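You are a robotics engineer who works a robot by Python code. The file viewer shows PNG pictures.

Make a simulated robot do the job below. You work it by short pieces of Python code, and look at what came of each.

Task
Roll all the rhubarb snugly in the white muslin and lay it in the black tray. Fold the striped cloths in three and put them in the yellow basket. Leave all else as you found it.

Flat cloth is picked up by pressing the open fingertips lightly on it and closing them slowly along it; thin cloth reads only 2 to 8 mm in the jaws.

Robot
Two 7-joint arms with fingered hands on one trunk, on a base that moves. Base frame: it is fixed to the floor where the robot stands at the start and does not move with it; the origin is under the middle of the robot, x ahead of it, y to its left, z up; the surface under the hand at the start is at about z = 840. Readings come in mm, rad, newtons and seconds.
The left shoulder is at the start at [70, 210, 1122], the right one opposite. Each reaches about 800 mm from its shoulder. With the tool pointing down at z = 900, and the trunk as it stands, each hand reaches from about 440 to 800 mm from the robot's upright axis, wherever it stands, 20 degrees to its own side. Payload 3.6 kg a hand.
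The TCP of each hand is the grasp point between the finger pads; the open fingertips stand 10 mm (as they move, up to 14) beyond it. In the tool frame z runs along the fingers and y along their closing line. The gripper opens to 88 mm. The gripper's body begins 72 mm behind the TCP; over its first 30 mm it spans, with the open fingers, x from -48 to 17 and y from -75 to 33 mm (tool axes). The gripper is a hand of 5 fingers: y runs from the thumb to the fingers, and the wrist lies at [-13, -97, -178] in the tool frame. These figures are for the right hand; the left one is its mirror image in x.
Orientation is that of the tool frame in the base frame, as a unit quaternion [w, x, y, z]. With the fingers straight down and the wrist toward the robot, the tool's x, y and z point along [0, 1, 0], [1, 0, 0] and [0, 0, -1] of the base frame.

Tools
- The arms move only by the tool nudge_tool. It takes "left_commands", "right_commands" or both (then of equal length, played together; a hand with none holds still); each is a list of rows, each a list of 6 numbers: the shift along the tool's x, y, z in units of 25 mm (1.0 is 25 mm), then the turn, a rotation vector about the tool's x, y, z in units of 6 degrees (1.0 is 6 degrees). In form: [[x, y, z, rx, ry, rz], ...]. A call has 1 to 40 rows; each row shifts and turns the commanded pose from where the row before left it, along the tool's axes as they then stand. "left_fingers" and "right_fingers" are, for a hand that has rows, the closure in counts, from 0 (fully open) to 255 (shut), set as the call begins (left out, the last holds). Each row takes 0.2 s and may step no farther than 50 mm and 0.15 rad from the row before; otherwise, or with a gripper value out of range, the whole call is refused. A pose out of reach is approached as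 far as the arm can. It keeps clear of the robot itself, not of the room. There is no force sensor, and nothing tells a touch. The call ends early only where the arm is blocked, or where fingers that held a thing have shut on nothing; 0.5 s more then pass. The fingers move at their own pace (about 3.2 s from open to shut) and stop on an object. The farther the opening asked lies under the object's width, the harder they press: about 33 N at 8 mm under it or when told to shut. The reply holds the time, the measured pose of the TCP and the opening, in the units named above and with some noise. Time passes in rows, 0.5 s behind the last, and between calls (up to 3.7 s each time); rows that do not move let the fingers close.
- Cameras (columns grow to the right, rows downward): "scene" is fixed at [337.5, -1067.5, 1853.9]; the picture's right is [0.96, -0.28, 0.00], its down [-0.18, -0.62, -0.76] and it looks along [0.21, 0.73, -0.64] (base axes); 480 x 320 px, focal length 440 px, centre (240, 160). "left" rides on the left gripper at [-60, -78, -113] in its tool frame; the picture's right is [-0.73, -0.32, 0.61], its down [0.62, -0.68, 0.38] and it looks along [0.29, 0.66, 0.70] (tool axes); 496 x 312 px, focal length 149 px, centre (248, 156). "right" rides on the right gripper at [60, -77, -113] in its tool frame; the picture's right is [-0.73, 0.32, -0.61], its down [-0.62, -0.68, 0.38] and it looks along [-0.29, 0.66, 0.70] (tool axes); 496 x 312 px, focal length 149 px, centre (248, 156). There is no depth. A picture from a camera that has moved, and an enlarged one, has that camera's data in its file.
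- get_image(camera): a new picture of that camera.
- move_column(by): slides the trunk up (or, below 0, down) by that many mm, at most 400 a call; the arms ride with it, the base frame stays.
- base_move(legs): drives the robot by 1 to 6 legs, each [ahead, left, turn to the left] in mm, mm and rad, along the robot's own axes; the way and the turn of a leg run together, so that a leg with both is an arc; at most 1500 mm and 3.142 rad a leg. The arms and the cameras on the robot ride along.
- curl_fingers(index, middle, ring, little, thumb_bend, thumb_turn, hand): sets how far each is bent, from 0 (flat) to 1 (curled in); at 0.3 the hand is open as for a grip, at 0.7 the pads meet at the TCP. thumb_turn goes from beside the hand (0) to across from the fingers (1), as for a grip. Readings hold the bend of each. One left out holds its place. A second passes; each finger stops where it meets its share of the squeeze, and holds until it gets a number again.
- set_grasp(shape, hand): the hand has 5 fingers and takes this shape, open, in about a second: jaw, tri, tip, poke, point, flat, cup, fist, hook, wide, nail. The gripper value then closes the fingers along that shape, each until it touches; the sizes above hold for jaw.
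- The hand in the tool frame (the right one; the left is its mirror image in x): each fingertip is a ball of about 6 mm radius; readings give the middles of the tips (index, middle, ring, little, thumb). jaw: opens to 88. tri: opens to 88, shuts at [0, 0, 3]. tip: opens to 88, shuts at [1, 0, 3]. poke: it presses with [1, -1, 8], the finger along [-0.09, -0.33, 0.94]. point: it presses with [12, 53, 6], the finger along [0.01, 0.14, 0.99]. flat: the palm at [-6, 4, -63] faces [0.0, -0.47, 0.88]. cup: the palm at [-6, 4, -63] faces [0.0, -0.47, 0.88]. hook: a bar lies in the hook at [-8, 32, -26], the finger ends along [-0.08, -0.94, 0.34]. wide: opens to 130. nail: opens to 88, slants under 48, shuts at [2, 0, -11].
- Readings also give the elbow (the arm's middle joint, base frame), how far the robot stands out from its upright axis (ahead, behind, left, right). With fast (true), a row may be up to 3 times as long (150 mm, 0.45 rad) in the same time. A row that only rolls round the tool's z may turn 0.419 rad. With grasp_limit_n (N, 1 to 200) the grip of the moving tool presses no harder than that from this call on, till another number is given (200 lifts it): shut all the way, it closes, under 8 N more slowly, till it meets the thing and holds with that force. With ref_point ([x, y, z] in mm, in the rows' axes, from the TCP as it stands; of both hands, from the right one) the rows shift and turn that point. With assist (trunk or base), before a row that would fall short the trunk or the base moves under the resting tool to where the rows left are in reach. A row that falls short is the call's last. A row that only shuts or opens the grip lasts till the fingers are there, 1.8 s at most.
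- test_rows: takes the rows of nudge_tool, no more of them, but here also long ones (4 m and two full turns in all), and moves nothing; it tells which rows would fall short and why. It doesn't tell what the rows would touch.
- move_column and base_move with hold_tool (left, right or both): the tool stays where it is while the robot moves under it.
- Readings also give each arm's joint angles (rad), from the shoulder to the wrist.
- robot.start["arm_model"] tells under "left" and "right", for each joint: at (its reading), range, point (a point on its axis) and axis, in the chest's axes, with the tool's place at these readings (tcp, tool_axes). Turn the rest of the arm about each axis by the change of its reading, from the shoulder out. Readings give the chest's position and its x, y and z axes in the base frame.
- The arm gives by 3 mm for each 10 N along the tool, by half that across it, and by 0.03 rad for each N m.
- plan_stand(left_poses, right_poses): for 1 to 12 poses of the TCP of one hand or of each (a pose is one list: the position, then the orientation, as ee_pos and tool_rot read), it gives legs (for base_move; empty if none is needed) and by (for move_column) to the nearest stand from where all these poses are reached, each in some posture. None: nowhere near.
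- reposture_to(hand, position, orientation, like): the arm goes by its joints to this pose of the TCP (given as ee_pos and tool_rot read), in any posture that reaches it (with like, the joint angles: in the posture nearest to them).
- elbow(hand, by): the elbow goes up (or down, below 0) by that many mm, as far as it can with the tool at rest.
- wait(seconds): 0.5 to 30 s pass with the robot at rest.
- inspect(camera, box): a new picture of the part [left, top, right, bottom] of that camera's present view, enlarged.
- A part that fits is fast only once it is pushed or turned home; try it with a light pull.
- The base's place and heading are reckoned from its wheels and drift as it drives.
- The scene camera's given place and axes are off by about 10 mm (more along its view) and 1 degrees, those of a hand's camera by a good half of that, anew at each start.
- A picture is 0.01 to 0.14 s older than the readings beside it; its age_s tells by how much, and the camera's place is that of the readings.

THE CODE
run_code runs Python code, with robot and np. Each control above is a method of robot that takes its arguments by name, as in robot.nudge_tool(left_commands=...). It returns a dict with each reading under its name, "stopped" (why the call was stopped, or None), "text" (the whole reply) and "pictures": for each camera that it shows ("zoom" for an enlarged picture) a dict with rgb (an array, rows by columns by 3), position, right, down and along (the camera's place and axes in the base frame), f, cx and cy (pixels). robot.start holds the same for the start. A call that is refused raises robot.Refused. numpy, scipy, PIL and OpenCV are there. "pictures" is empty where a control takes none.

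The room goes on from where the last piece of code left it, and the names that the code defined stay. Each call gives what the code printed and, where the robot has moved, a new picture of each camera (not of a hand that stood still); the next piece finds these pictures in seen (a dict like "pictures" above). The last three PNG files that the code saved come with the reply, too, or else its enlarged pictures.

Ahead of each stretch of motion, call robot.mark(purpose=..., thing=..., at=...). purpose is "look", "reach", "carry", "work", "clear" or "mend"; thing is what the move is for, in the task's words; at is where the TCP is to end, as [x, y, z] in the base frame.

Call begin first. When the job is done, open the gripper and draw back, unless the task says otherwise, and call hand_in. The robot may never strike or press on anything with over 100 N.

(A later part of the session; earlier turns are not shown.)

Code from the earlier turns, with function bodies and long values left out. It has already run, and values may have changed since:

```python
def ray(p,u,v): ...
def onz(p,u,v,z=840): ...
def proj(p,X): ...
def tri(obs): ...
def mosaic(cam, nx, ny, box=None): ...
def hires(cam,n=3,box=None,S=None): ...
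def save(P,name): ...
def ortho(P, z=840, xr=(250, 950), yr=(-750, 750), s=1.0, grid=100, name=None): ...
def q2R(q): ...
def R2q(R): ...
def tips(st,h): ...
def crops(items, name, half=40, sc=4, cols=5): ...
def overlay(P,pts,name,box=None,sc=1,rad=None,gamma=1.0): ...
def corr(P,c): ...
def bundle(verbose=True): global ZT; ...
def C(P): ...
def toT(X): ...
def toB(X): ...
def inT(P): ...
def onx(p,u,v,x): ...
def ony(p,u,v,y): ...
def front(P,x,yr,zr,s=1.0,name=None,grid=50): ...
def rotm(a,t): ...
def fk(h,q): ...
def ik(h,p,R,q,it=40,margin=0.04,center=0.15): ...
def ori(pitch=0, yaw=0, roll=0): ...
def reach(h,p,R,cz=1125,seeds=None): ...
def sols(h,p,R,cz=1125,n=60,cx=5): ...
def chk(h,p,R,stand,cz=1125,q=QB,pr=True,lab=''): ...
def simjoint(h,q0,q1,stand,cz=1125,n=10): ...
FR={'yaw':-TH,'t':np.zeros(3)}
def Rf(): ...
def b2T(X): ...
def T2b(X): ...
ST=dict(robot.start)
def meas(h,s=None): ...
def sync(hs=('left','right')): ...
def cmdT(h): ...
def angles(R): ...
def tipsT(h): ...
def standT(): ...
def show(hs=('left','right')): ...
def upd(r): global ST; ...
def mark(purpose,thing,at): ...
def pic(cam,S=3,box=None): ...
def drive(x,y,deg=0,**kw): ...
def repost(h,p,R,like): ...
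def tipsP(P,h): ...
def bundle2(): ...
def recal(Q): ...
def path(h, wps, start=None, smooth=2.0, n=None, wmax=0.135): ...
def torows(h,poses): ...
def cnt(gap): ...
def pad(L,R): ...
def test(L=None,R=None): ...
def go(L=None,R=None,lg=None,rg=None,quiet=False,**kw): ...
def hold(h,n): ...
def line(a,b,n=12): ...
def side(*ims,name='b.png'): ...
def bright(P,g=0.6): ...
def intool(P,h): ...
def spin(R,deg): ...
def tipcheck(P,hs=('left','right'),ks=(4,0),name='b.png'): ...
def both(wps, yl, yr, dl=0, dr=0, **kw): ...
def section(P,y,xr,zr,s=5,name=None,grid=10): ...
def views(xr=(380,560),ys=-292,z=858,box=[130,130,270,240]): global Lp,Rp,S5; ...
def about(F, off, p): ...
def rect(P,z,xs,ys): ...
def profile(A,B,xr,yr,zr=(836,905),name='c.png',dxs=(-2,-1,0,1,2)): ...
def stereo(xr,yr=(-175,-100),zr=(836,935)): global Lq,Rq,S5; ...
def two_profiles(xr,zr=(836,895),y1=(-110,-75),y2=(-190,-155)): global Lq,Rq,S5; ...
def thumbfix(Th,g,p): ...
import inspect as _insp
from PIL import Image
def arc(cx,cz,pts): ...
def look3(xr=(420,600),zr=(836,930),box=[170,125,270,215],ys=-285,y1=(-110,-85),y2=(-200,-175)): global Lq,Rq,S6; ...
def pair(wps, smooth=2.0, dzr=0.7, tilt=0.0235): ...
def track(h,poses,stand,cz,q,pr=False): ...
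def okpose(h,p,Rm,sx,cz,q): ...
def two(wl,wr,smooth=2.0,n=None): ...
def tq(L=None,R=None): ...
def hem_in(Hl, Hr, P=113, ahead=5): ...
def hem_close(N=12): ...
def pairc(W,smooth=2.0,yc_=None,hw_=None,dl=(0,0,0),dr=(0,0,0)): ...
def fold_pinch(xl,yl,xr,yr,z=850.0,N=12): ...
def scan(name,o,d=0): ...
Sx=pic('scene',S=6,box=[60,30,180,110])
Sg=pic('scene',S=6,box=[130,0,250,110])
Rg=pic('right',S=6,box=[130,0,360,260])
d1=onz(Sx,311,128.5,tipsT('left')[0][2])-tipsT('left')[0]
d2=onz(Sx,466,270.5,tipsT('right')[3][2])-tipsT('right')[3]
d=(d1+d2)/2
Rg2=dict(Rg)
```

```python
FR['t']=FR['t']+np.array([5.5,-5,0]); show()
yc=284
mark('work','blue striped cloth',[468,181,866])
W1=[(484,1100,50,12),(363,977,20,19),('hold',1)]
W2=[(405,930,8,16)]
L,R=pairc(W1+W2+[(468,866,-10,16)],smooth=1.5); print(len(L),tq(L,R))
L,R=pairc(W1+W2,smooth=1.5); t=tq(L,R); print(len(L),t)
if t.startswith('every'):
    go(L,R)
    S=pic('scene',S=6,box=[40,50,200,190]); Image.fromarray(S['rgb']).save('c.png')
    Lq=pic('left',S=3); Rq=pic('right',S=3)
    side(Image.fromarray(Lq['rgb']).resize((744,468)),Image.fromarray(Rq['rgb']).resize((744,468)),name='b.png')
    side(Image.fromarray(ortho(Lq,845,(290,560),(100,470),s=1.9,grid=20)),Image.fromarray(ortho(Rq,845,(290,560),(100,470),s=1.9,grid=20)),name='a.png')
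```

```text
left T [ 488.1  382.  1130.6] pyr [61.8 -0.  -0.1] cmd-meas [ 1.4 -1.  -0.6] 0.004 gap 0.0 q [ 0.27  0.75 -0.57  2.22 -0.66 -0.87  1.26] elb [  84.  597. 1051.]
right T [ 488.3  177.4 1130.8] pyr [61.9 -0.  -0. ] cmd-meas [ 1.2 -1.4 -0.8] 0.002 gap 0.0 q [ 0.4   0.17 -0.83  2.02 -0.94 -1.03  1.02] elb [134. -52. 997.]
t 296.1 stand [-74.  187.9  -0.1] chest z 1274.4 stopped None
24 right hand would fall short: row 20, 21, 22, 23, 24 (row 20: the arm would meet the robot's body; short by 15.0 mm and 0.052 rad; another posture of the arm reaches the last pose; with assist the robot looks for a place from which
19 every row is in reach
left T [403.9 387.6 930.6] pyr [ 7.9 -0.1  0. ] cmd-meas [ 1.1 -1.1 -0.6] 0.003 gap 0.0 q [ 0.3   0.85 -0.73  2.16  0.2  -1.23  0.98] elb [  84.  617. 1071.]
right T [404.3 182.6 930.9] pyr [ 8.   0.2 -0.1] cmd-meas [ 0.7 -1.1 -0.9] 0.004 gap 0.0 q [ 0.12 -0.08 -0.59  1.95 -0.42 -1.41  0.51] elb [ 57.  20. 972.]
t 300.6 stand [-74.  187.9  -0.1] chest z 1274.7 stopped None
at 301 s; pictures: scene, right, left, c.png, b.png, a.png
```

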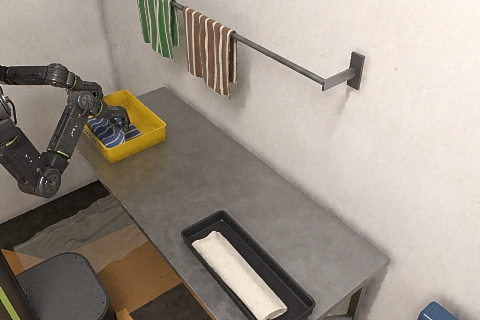

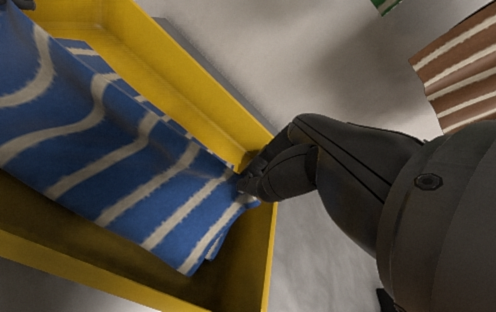

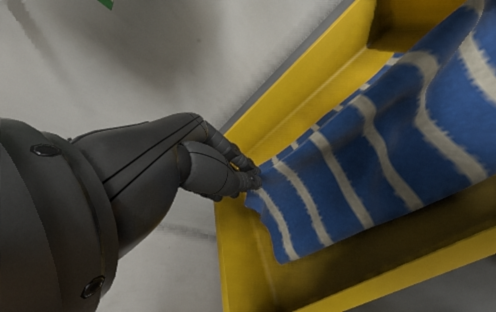

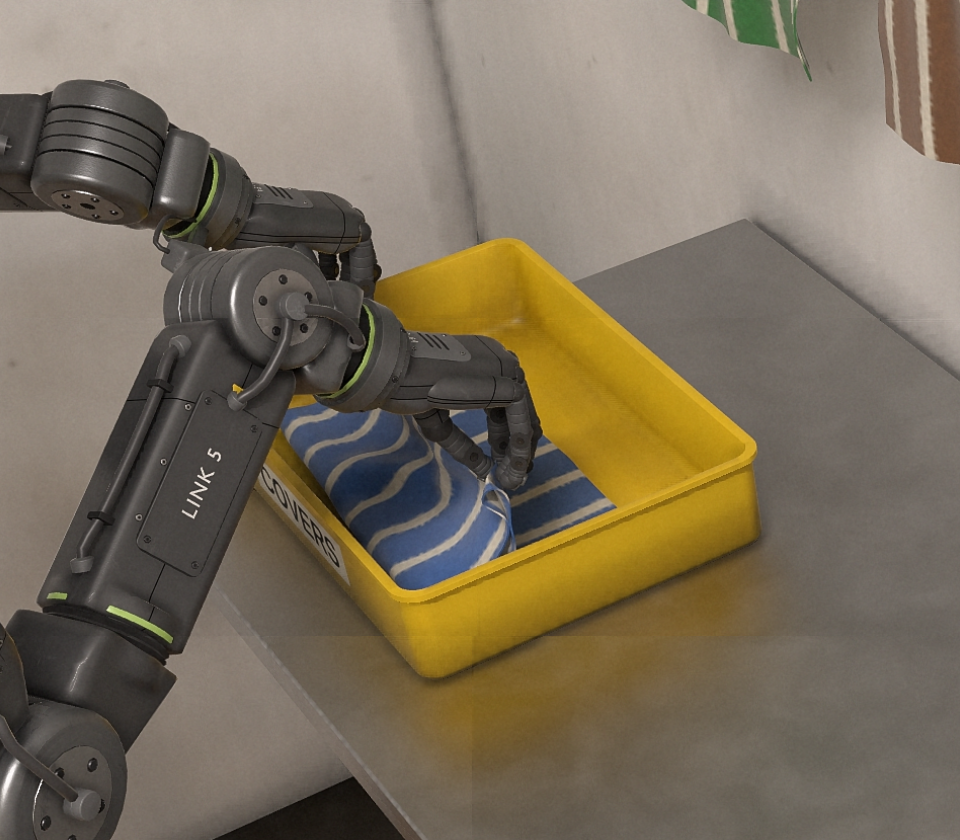

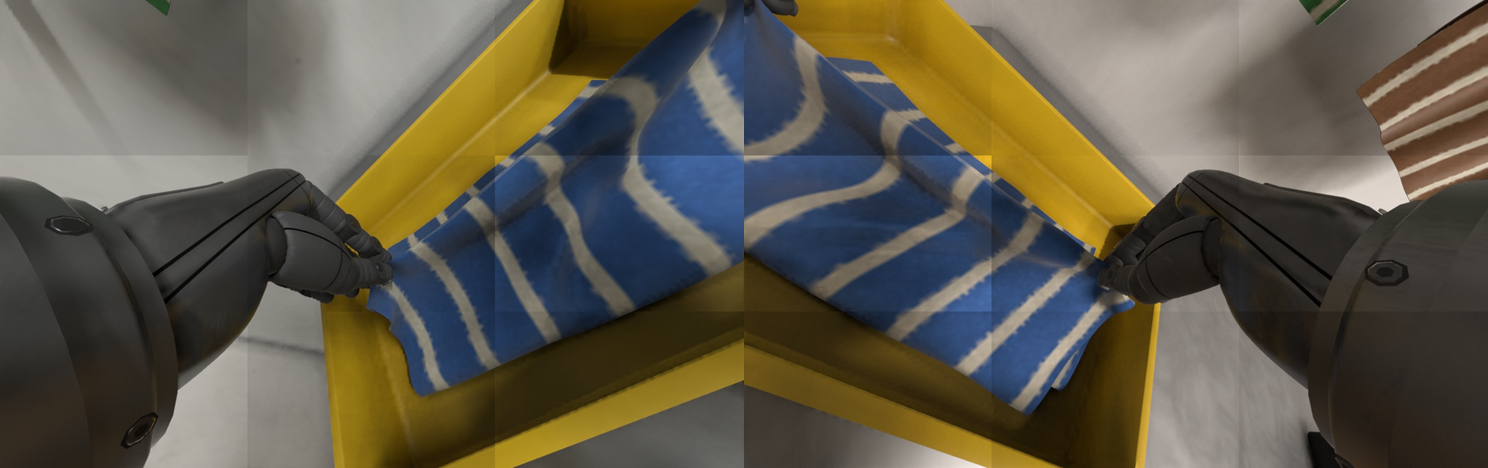

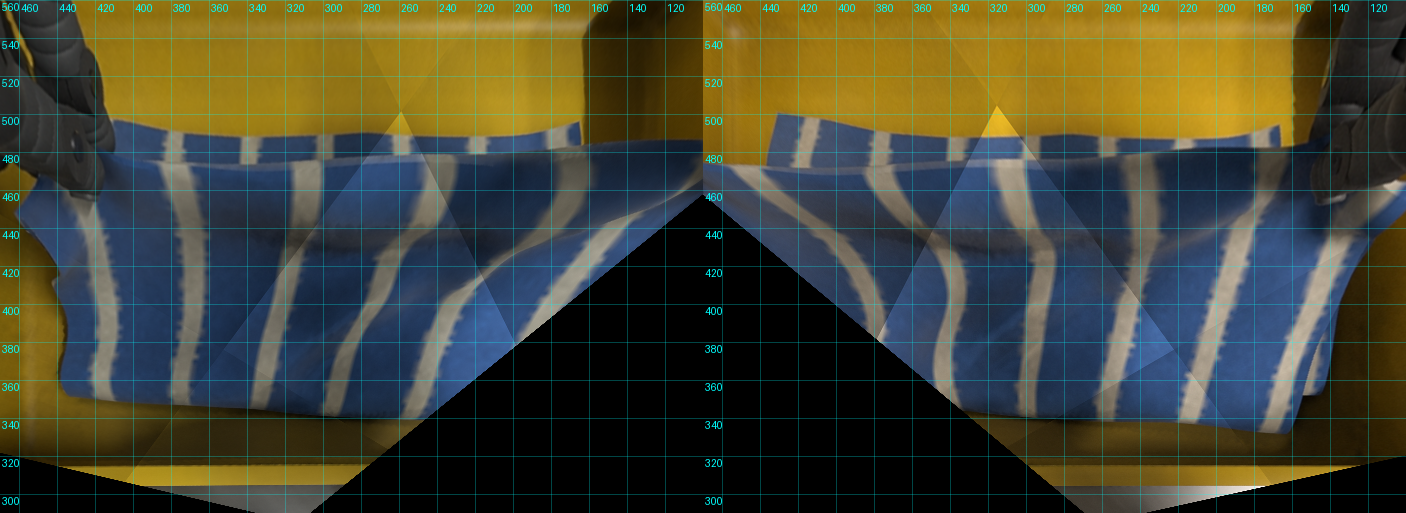

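```python
mark('work','blue striped cloth',[478,191,866])
upd(robot.elbow(hand='right',by=90)); show(['right'])
L,R=two([([377,395,989],ori(16),18),('hold',1),([424,395,943],ori(6),16)],[([384,190,1000],ori(16),18),('hold',1),([424,190,945],ori(6),16)],smooth=1.5)
L2,R2=two([([377,395,989],ori(16),18),('hold',1),([424,395,943],ori(6),16),([478,393,866],ori(-14),16)],[([384,190,1000],ori(16),18),('hold',1),([424,190,945],ori(6),16),([478,188,866],ori(-14),16)],smooth=1.5)
print(tq(L2,R2)); t=tq(L,R); print(t)
if t.startswith('every'):
    go(L,R)
    def blook(z=845):
        global Lq,Rq,S
        S=pic('scene',S=6,box=[40,50,200,190]); Image.fromarray(S['rgb']).save('c.png')
        Lq=pic('left',S=3); Rq=pic('right',S=3)
        side(Image.fromarray(Lq['rgb']).resize((744,468)),Image.fromarray(Rq['rgb']).resize((744,468)),name='b.png')
        side(Image.fromarray(ortho(Lq,z,(290,560),(100,470),s=1.9,grid=20)),Image.fromarray(ortho(Rq,z,(290,560),(100,470),s=1.9,grid=20)),name='a.png')
    blook()
```

```text
right T [404.2 182.5 930.9] pyr [ 8.1  0.1 -0.1] cmd-meas [ 0.8 -1.  -0.9] 0.004 gap 0.0 q [ 0.12 -0.08 -0.59  1.95 -0.42 -1.41  0.51] elb [ 57.  20. 972.]
t 301.0 stand [-74.  187.9  -0.1] chest z 1274.7 stopped None
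right hand would fall short: row 3, 4, 5 (row 3: the arm would meet the robot's body; short by 16.0 mm and 0.035 rad; another posture of the arm reaches the last pose; with assist the robot looks for a place from which the rows ar
right hand would fall short: row 3, 4, 5 (row 3: the arm would meet the robot's body; short by 16.0 mm and 0.035 rad; another posture of the arm reaches the last pose; with assist the robot looks for a place from which the rows ar
at 301 s; pictures: scene
```

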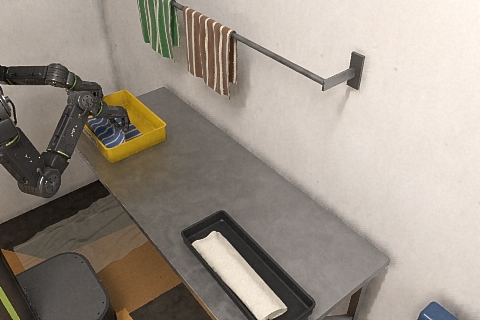

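```python
print(ST['text'][:200])
for p1,p2,p3 in ((32,18,-8),(40,25,-5),(26,12,0)):
    L2,R2=two([([377,395,989],ori(p1),18),('hold',1),([424,395,943],ori(p2),16),([478,393,866],ori(p3),16)],[([384,190,1000],ori(p1),18),('hold',1),([424,190,945],ori(p2),16),([478,188,866],ori(p3),16)],smooth=1.5)
    print(p1,p2,p3,len(L2),tq(L2,R2))
```

```text
t: 301.0
left_ee_pos: [228.1, 510.7, 930.6]
left_tool_rot: [0.039, 0.565, 0.822, 0.057]
left_finger_gap: 0.0
left_shape: jaw
left_bend: [0.67, 0.72, 0.72, 0.72, 0.7, 1.0]
left_fingertips: [[-6.1, 3.4,
32 18 -8 17 every row is in reach
40 25 -5 17 every row is in reach
26 12 0 17 every row is in reach
at 301 s; pictures: scene
```

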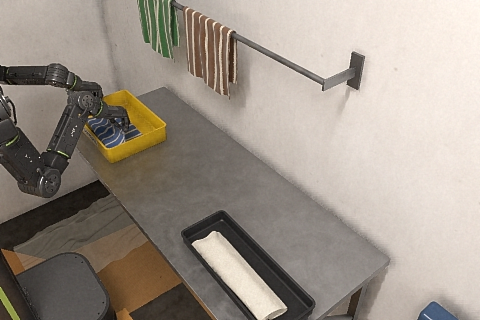

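```python
def blook(z=845):
    global Lq,Rq,S
    S=pic('scene',S=6,box=[40,50,200,190]); Image.fromarray(S['rgb']).save('c.png')
    Lq=pic('left',S=3); Rq=pic('right',S=3)
    side(Image.fromarray(Lq['rgb']).resize((744,468)),Image.fromarray(Rq['rgb']).resize((744,468)),name='b.png')
    side(Image.fromarray(ortho(Lq,z,(290,560),(100,470),s=1.9,grid=20)),Image.fromarray(ortho(Rq,z,(290,560),(100,470),s=1.9,grid=20)),name='a.png')
L,R=two([([379,395,992],ori(28),18),('hold',1),([430,395,943],ori(14),16)],[([386,190,1002],ori(28),18),('hold',1),([432,190,946],ori(14),16)],smooth=1.5)
t=tq(L,R); print(t)
if t.startswith('every'):
    go(L,R); blook()
```

```text
every row is in reach
left T [428.5 395.7 943.7] pyr [14.  -0.2  0.1] cmd-meas [ 1.5 -0.7 -0.7] 0.004 gap 0.0 q [ 0.31  0.85 -0.71  2.13  0.13 -1.15  0.99] elb [  84.  618. 1072.]
right T [430.5 190.7 947.3] pyr [14.1  0.1  0.2] cmd-meas [ 1.5 -0.7 -1.3] 0.004 gap 0.0 q [ 0.22 -0.02 -0.67  1.91 -0.42 -1.37  0.63] elb [ 85.   2. 976.]
t 303.9 stand [-74.  187.9  -0.1] chest z 1274.0 stopped None
at 304 s; pictures: scene, right, left, c.png, b.png, a.png
```

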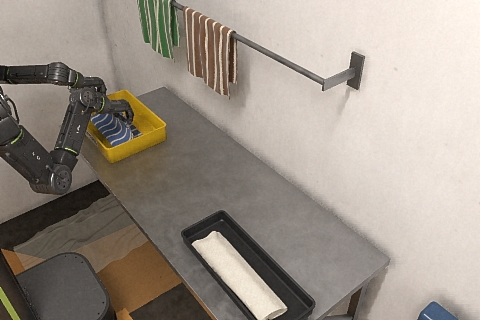

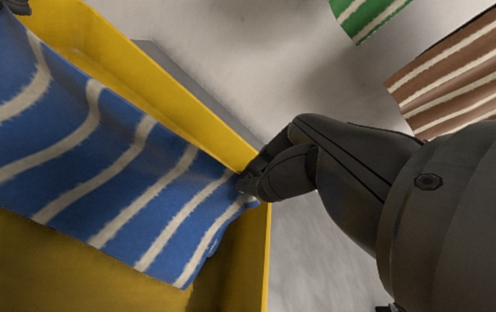

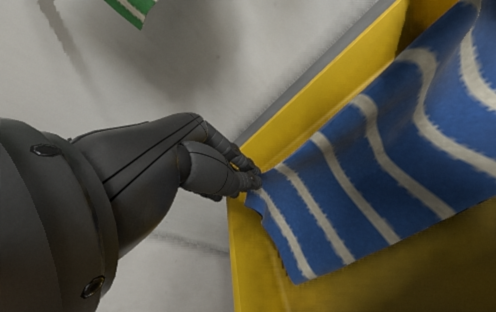

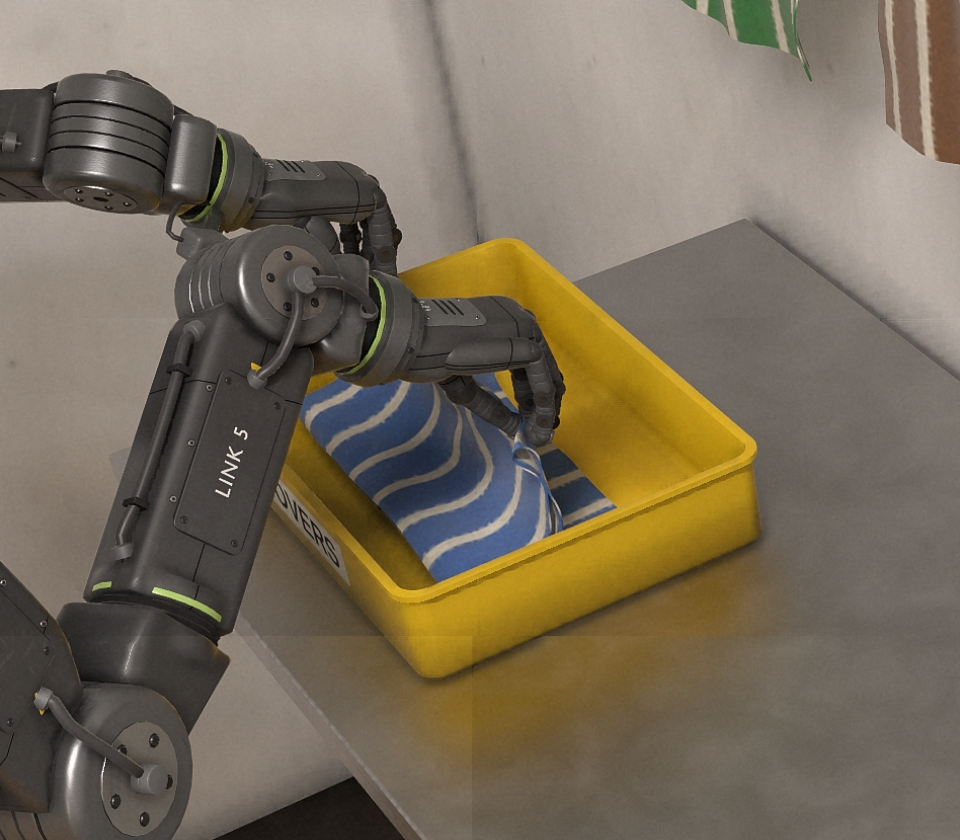

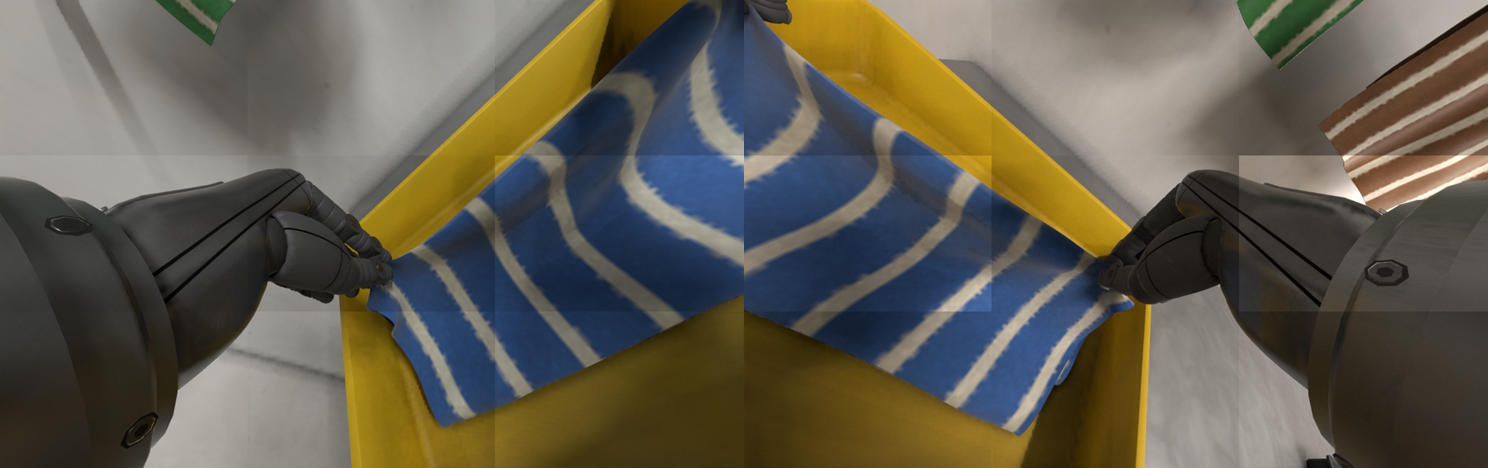

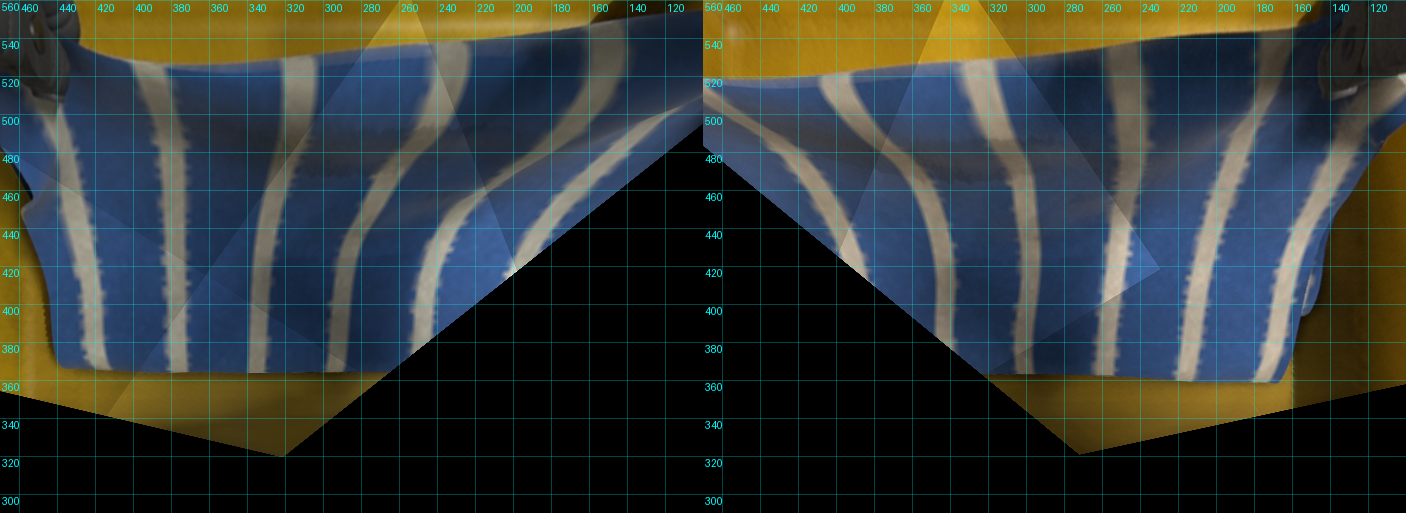

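```python
mark('mend','blue striped cloth',[476,189,868])
def arcW(cx,cz,pts): return [(cx+r*np.cos(np.radians(a)),cz+r*np.sin(np.radians(a)),p,v) for a,r,p,v in pts]
yc=293
Wb=[(396,984,24,18),(363,980,26,14),(363,971,24,8)]
Wf=arcW(362,850,[(75,116,20,14),(55,115,12,16)])
We=arcW(362,850,[(35,115,4,16),(20,115,-4,14),(9,115,-9,12)])
L,R=pairc(Wb+Wf+We,smooth=1.5,dr=(0,0,1.5)); print(len(L),tq(L,R))
L,R=pairc(Wb+Wf,smooth=1.5,dr=(0,0,1.5)); t=tq(L,R); print(t)
if t.startswith('every'):
    go(L,R); blook()
```

```text
20 every row is in reach
every row is in reach
left T [426.6 396.5 945.3] pyr [11.8 -0.2 -0.2] cmd-meas [ 1.4 -1.  -1.1] 0.006 gap 0.0 q [ 0.32  0.86 -0.7   2.13  0.18 -1.18  0.97] elb [  88.  618. 1075.]
right T [426.5 191.5 947.2] pyr [11.9 -0.1 -0.1] cmd-meas [ 1.5 -1.  -1.5] 0.003 gap 0.0 q [ 0.22 -0.03 -0.66  1.91 -0.4  -1.41  0.61] elb [ 87.   7. 978.]
t 307.2 stand [-74.  187.9  -0.1] chest z 1274.8 stopped None
at 307 s; pictures: scene, right, c.png, b.png, a.png
```

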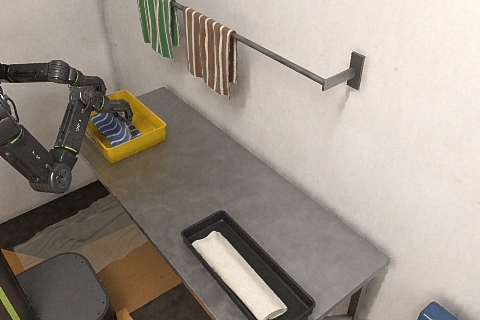

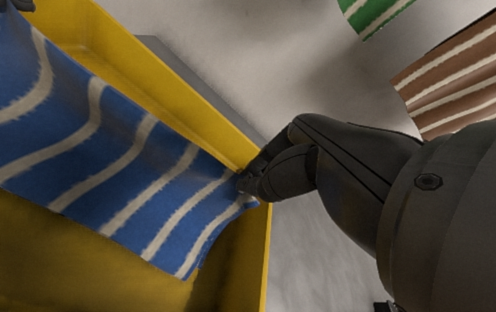

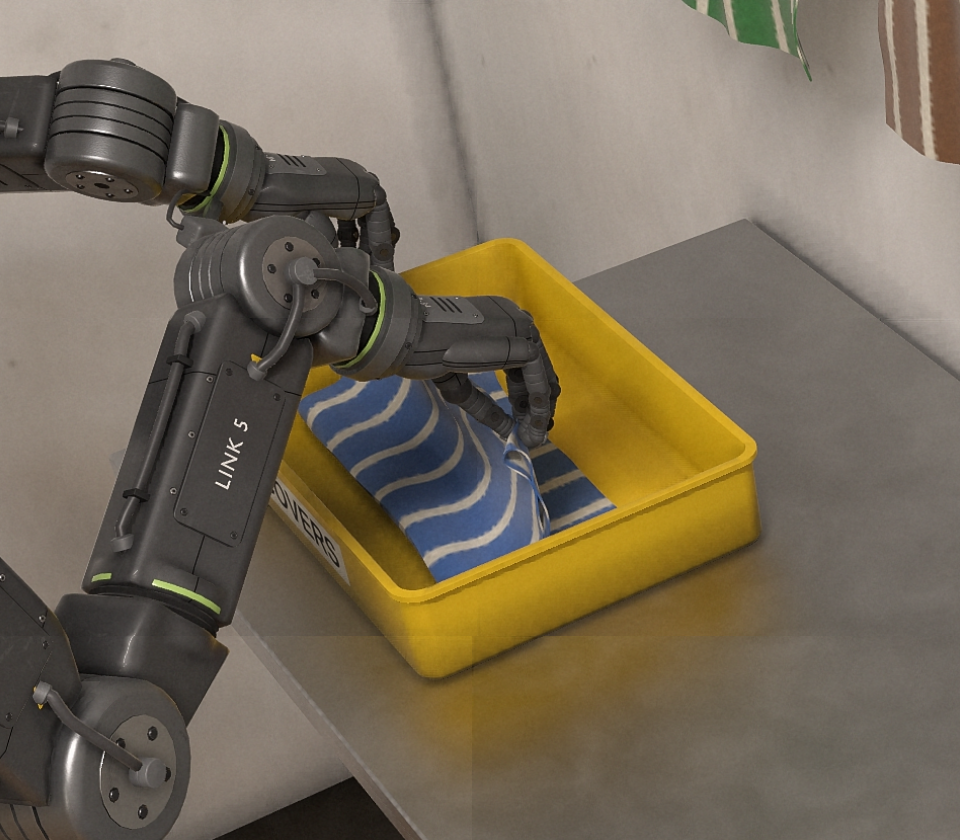

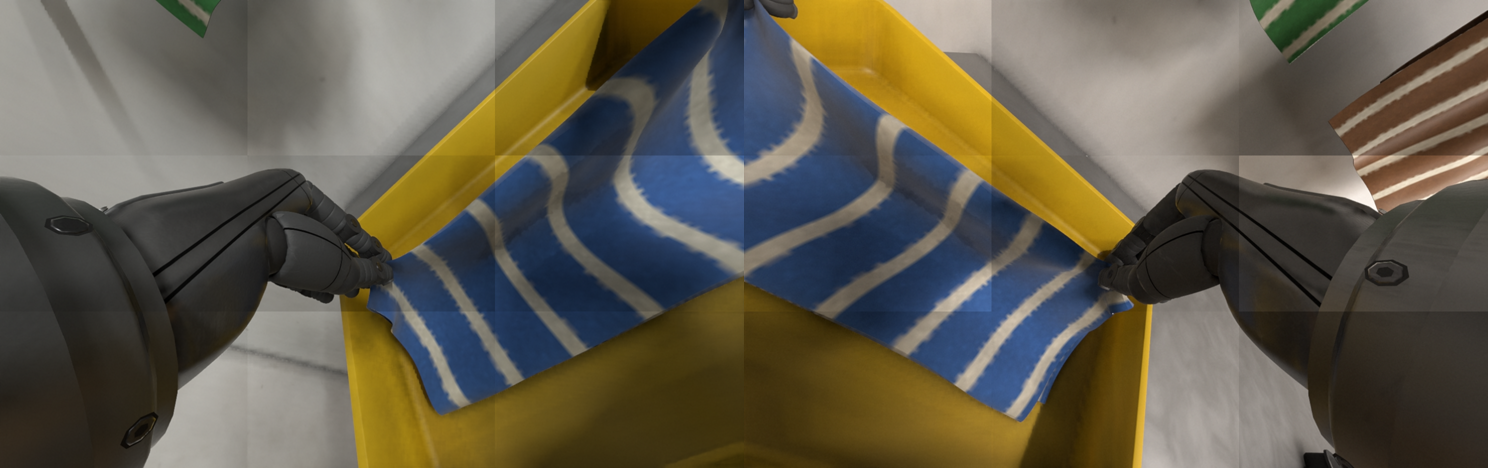

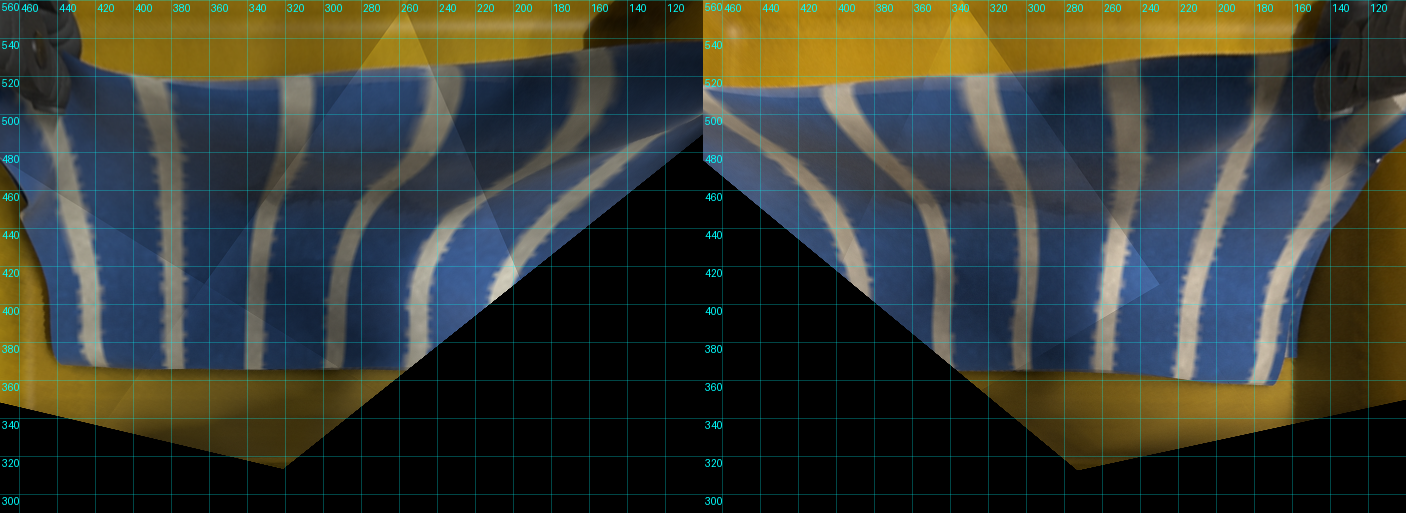

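```python
yc=294.5
We=arcW(362,850,[(35,116,4,16),(20,116,-4,14),(7.5,117,-10,12)])
L,R=pairc(We,smooth=1.5,dl=(2,0,0),dr=(-1,0,0.5)); t=tq(L,R); print(t)
if not t.startswith('every'):
    We[-1]=We[-1][:2]+(-6,12); We[-2]=We[-2][:2]+(0,14); L,R=pairc(We,smooth=1.5,dl=(2,0,0),dr=(-1,0,0.5)); t=tq(L,R); print(t)
if t.startswith('every'):
    go(L,R)
    mark('clear','blue striped cloth',[486,192,960])
    pl,Rl=cmdT('left'); pr,Rr=cmdT('right')
    L,R=two([(pl+[6,0,1],None,1.2)],[(pr+[6,0,1],None,1.2)],smooth=1)
    go(L,R,lg=28,rg=28)
    blook(848)
```

```text
every row is in reach
left T [478.5 397.8 865.9] pyr [-10.   -0.2  -0.1] cmd-meas [ 1.5 -0.8 -0.6] 0.004 gap 0.0 q [ 0.59  0.64 -0.81  1.58  0.55 -1.22  0.67] elb [ 160.  564. 1067.]
right T [475.9 192.8 867.5] pyr [-9.8 -0.1 -0.1] cmd-meas [ 1.1 -0.8 -1.7] 0.004 gap 0.0 q [ 0.47 -0.13 -0.51  1.36 -0.13 -1.41  0.53] elb [ 156.   33. 1013.]
t 309.3 stand [-74.  187.9  -0.1] chest z 1274.5 stopped None
left T [484.9 397.4 866.6] pyr [-9.9 -0.2  0. ] cmd-meas [ 1.1 -0.4 -0.3] 0.004 gap 28.1 q [ 0.61  0.62 -0.81  1.55  0.55 -1.21  0.66] elb [ 164.  560. 1069.]
right T [481.6 192.3 867.4] pyr [-9.8 -0.  -0.2] cmd-meas [ 1.4 -0.3 -0.6] 0.005 gap 28.8 q [ 0.56 -0.02 -0.68  1.33  0.03 -1.41  0.67] elb [ 179.    4. 1024.]
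t 311.7 stand [-74.  187.9  -0.1] chest z 1275.5 stopped None
at 312 s; pictures: scene, right, left, c.png, b.png, a.png
```

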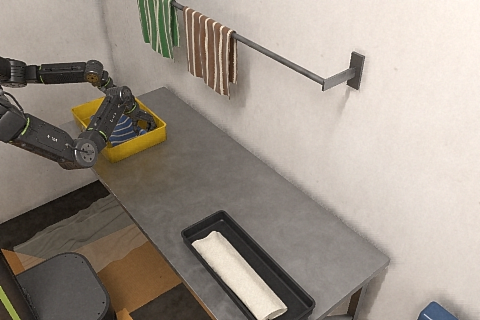

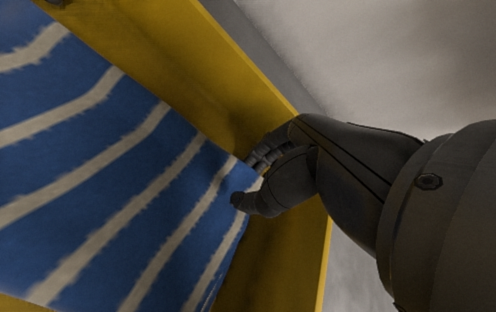

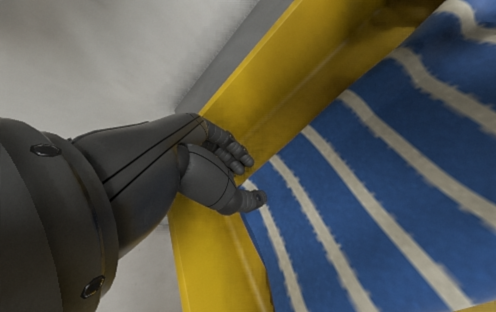

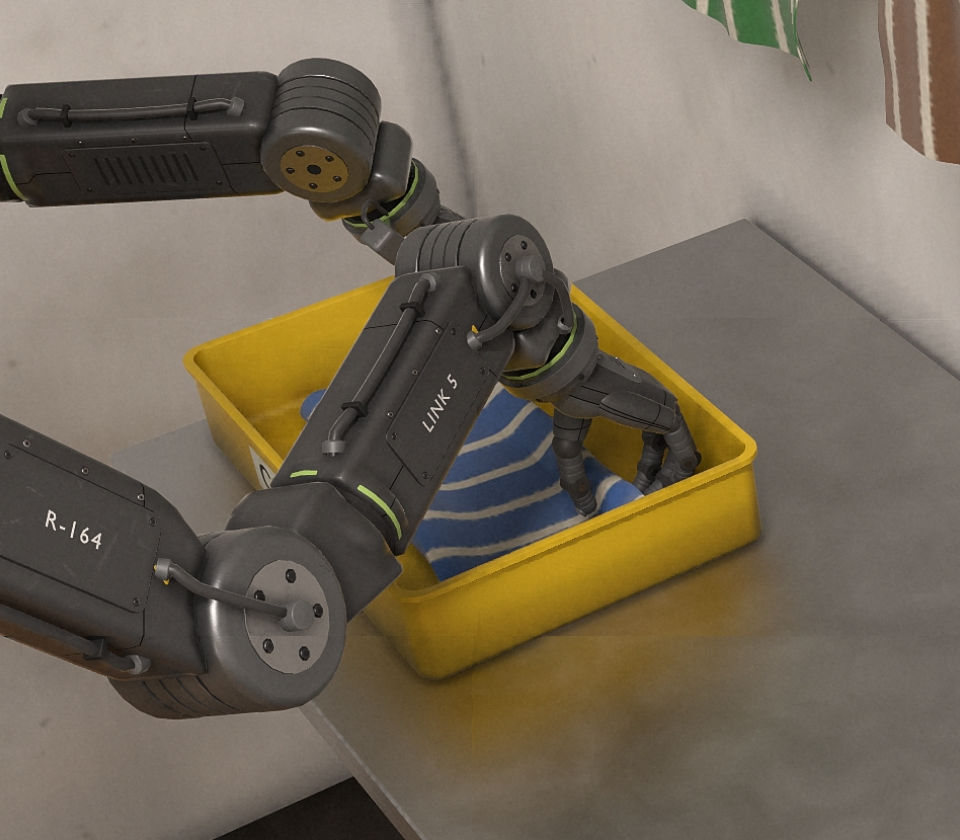

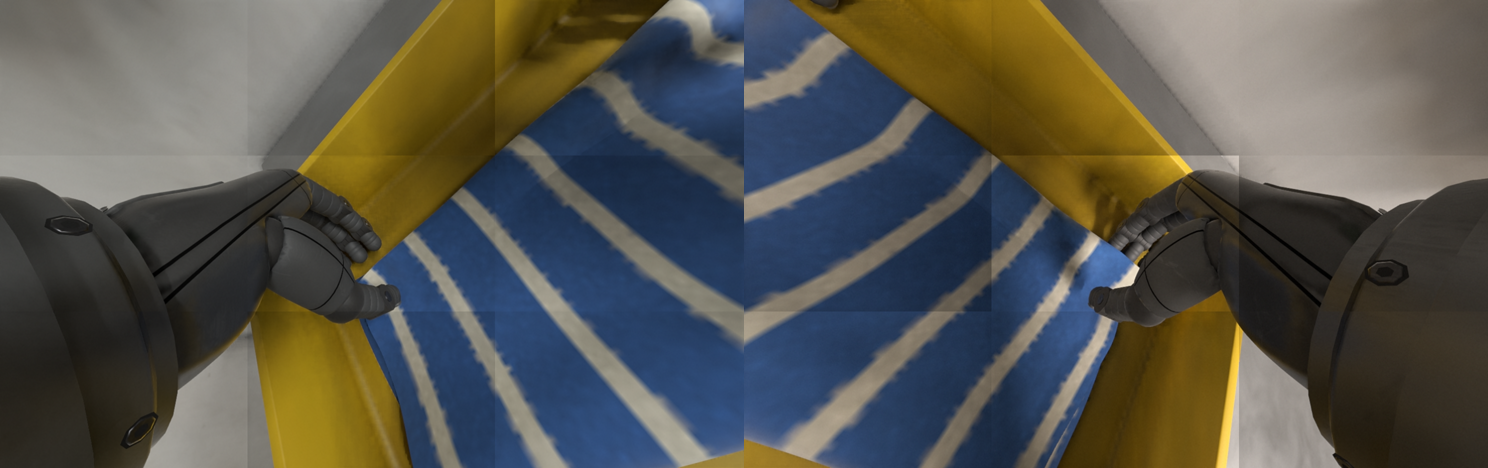

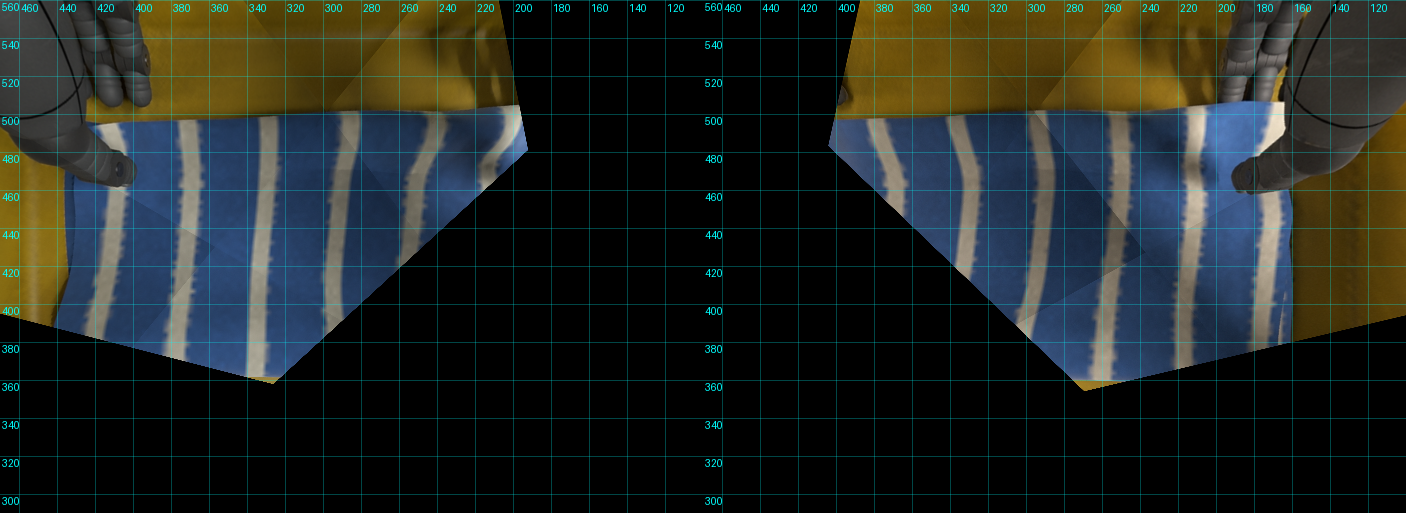

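```python
def toHem(yl,yr,zl,zr,P,xpre=585,lift=True):
    pl,_=cmdT('left'); pr,_=cmdT('right'); out=[]
    for p0,y,z in ((pl,yl,zl),(pr,yr,zr)):
        w=([([p0[0]+2,p0[1],p0[2]+25],None,14),([p0[0]+12,p0[1],950],ori(8),30)] if lift else [])+[([540,(p0[1]+y)/2,1010],ori(38),36),([572,y,1080],ori(78),36),([xpre,y,z],ori(P),36)]
        out.append(w)
    return out
for P in (113,108):
    wl,wr=toHem(380,175,1132,1132,P)
    L,R=two(wl+[([645,380,1138],ori(P),20)],wr+[([645,175,1138],ori(P),20)],smooth=2.5); print(P,len(L),tq(L,R))
```

```text
113 24 right hand would fall short: row 22, 23, 24 (row 22: joint 5, 6 at its end (1 is at the shoulder); short by 16.0 mm and 0.0 rad; the last pose is in reach with the trunk moved by -50.0 mm; with assist the robot looks for a place f
108 23 right hand would fall short: row 22, 23 (row 22: joint 6 at its end (1 is at the shoulder); short by 3.0 mm and 0.0 rad; the last pose is in reach with the trunk moved by -150.0 mm; with assist the robot looks for a place from whi
at 312 s; pictures: scene
```

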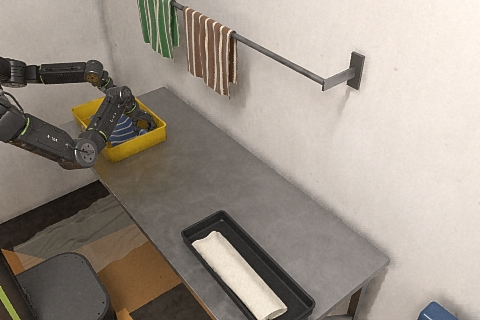

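```python
wl=[([487,397,892],None,14),([497,390,955],ori(8),30),([520,345,1020],ori(40),36),([540,315,1090],ori(78),36),([548,303,1142],ori(113),36)]
wr=[([484,192,892],None,14),([494,185,955],ori(8),30),([520,140,1020],ori(40),36),([540,110,1090],ori(78),36),([548,98,1142],ori(113),36)]
L,R=two(wl,wr,smooth=2.5); t=tq(L,R); print(len(L),t)
if t.startswith('every'):
    go(L[:4],R[:4],quiet=True)
    mark('reach','green striped cloth',[640,175,1138])
    go(L[4:],R[4:],lg=44,rg=44,quiet=True)
    drive(-38,264,0.0); show()
    Lq=pic('left',S=3); Rq=pic('right',S=3)
    Image.fromarray(Lq['rgb']).save('a.png'); Image.fromarray(Rq['rgb']).save('b.png')
    S6=pic('scene',S=6,box=[50,0,210,170]); Image.fromarray(S6['rgb']).save('c.png')
```

```text
21 every row is in reach
left T [ 581.4  382.  1142.6] pyr [113.1   0.1  -0.2] cmd-meas [0. 0. 0.] 0.000 gap 42.6 q [ 0.56  0.33 -0.89  1.35 -2.18 -1.24  2.39] elb [ 206.  555. 1029.]
right T [ 582.3  177.3 1143.1] pyr [112.9  -0.   -0.1] cmd-meas [0. 0. 0.] 0.000 gap 42.8 q [ 0.64  0.38 -1.03  1.34 -2.05 -1.34  2.35] elb [ 220.  -34. 1044.]
t 319.1 stand [-38.9 267.5  -0.3] chest z 1276.4 stopped None
at 319 s; pictures: scene, right, left, a.png, b.png, c.png
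```

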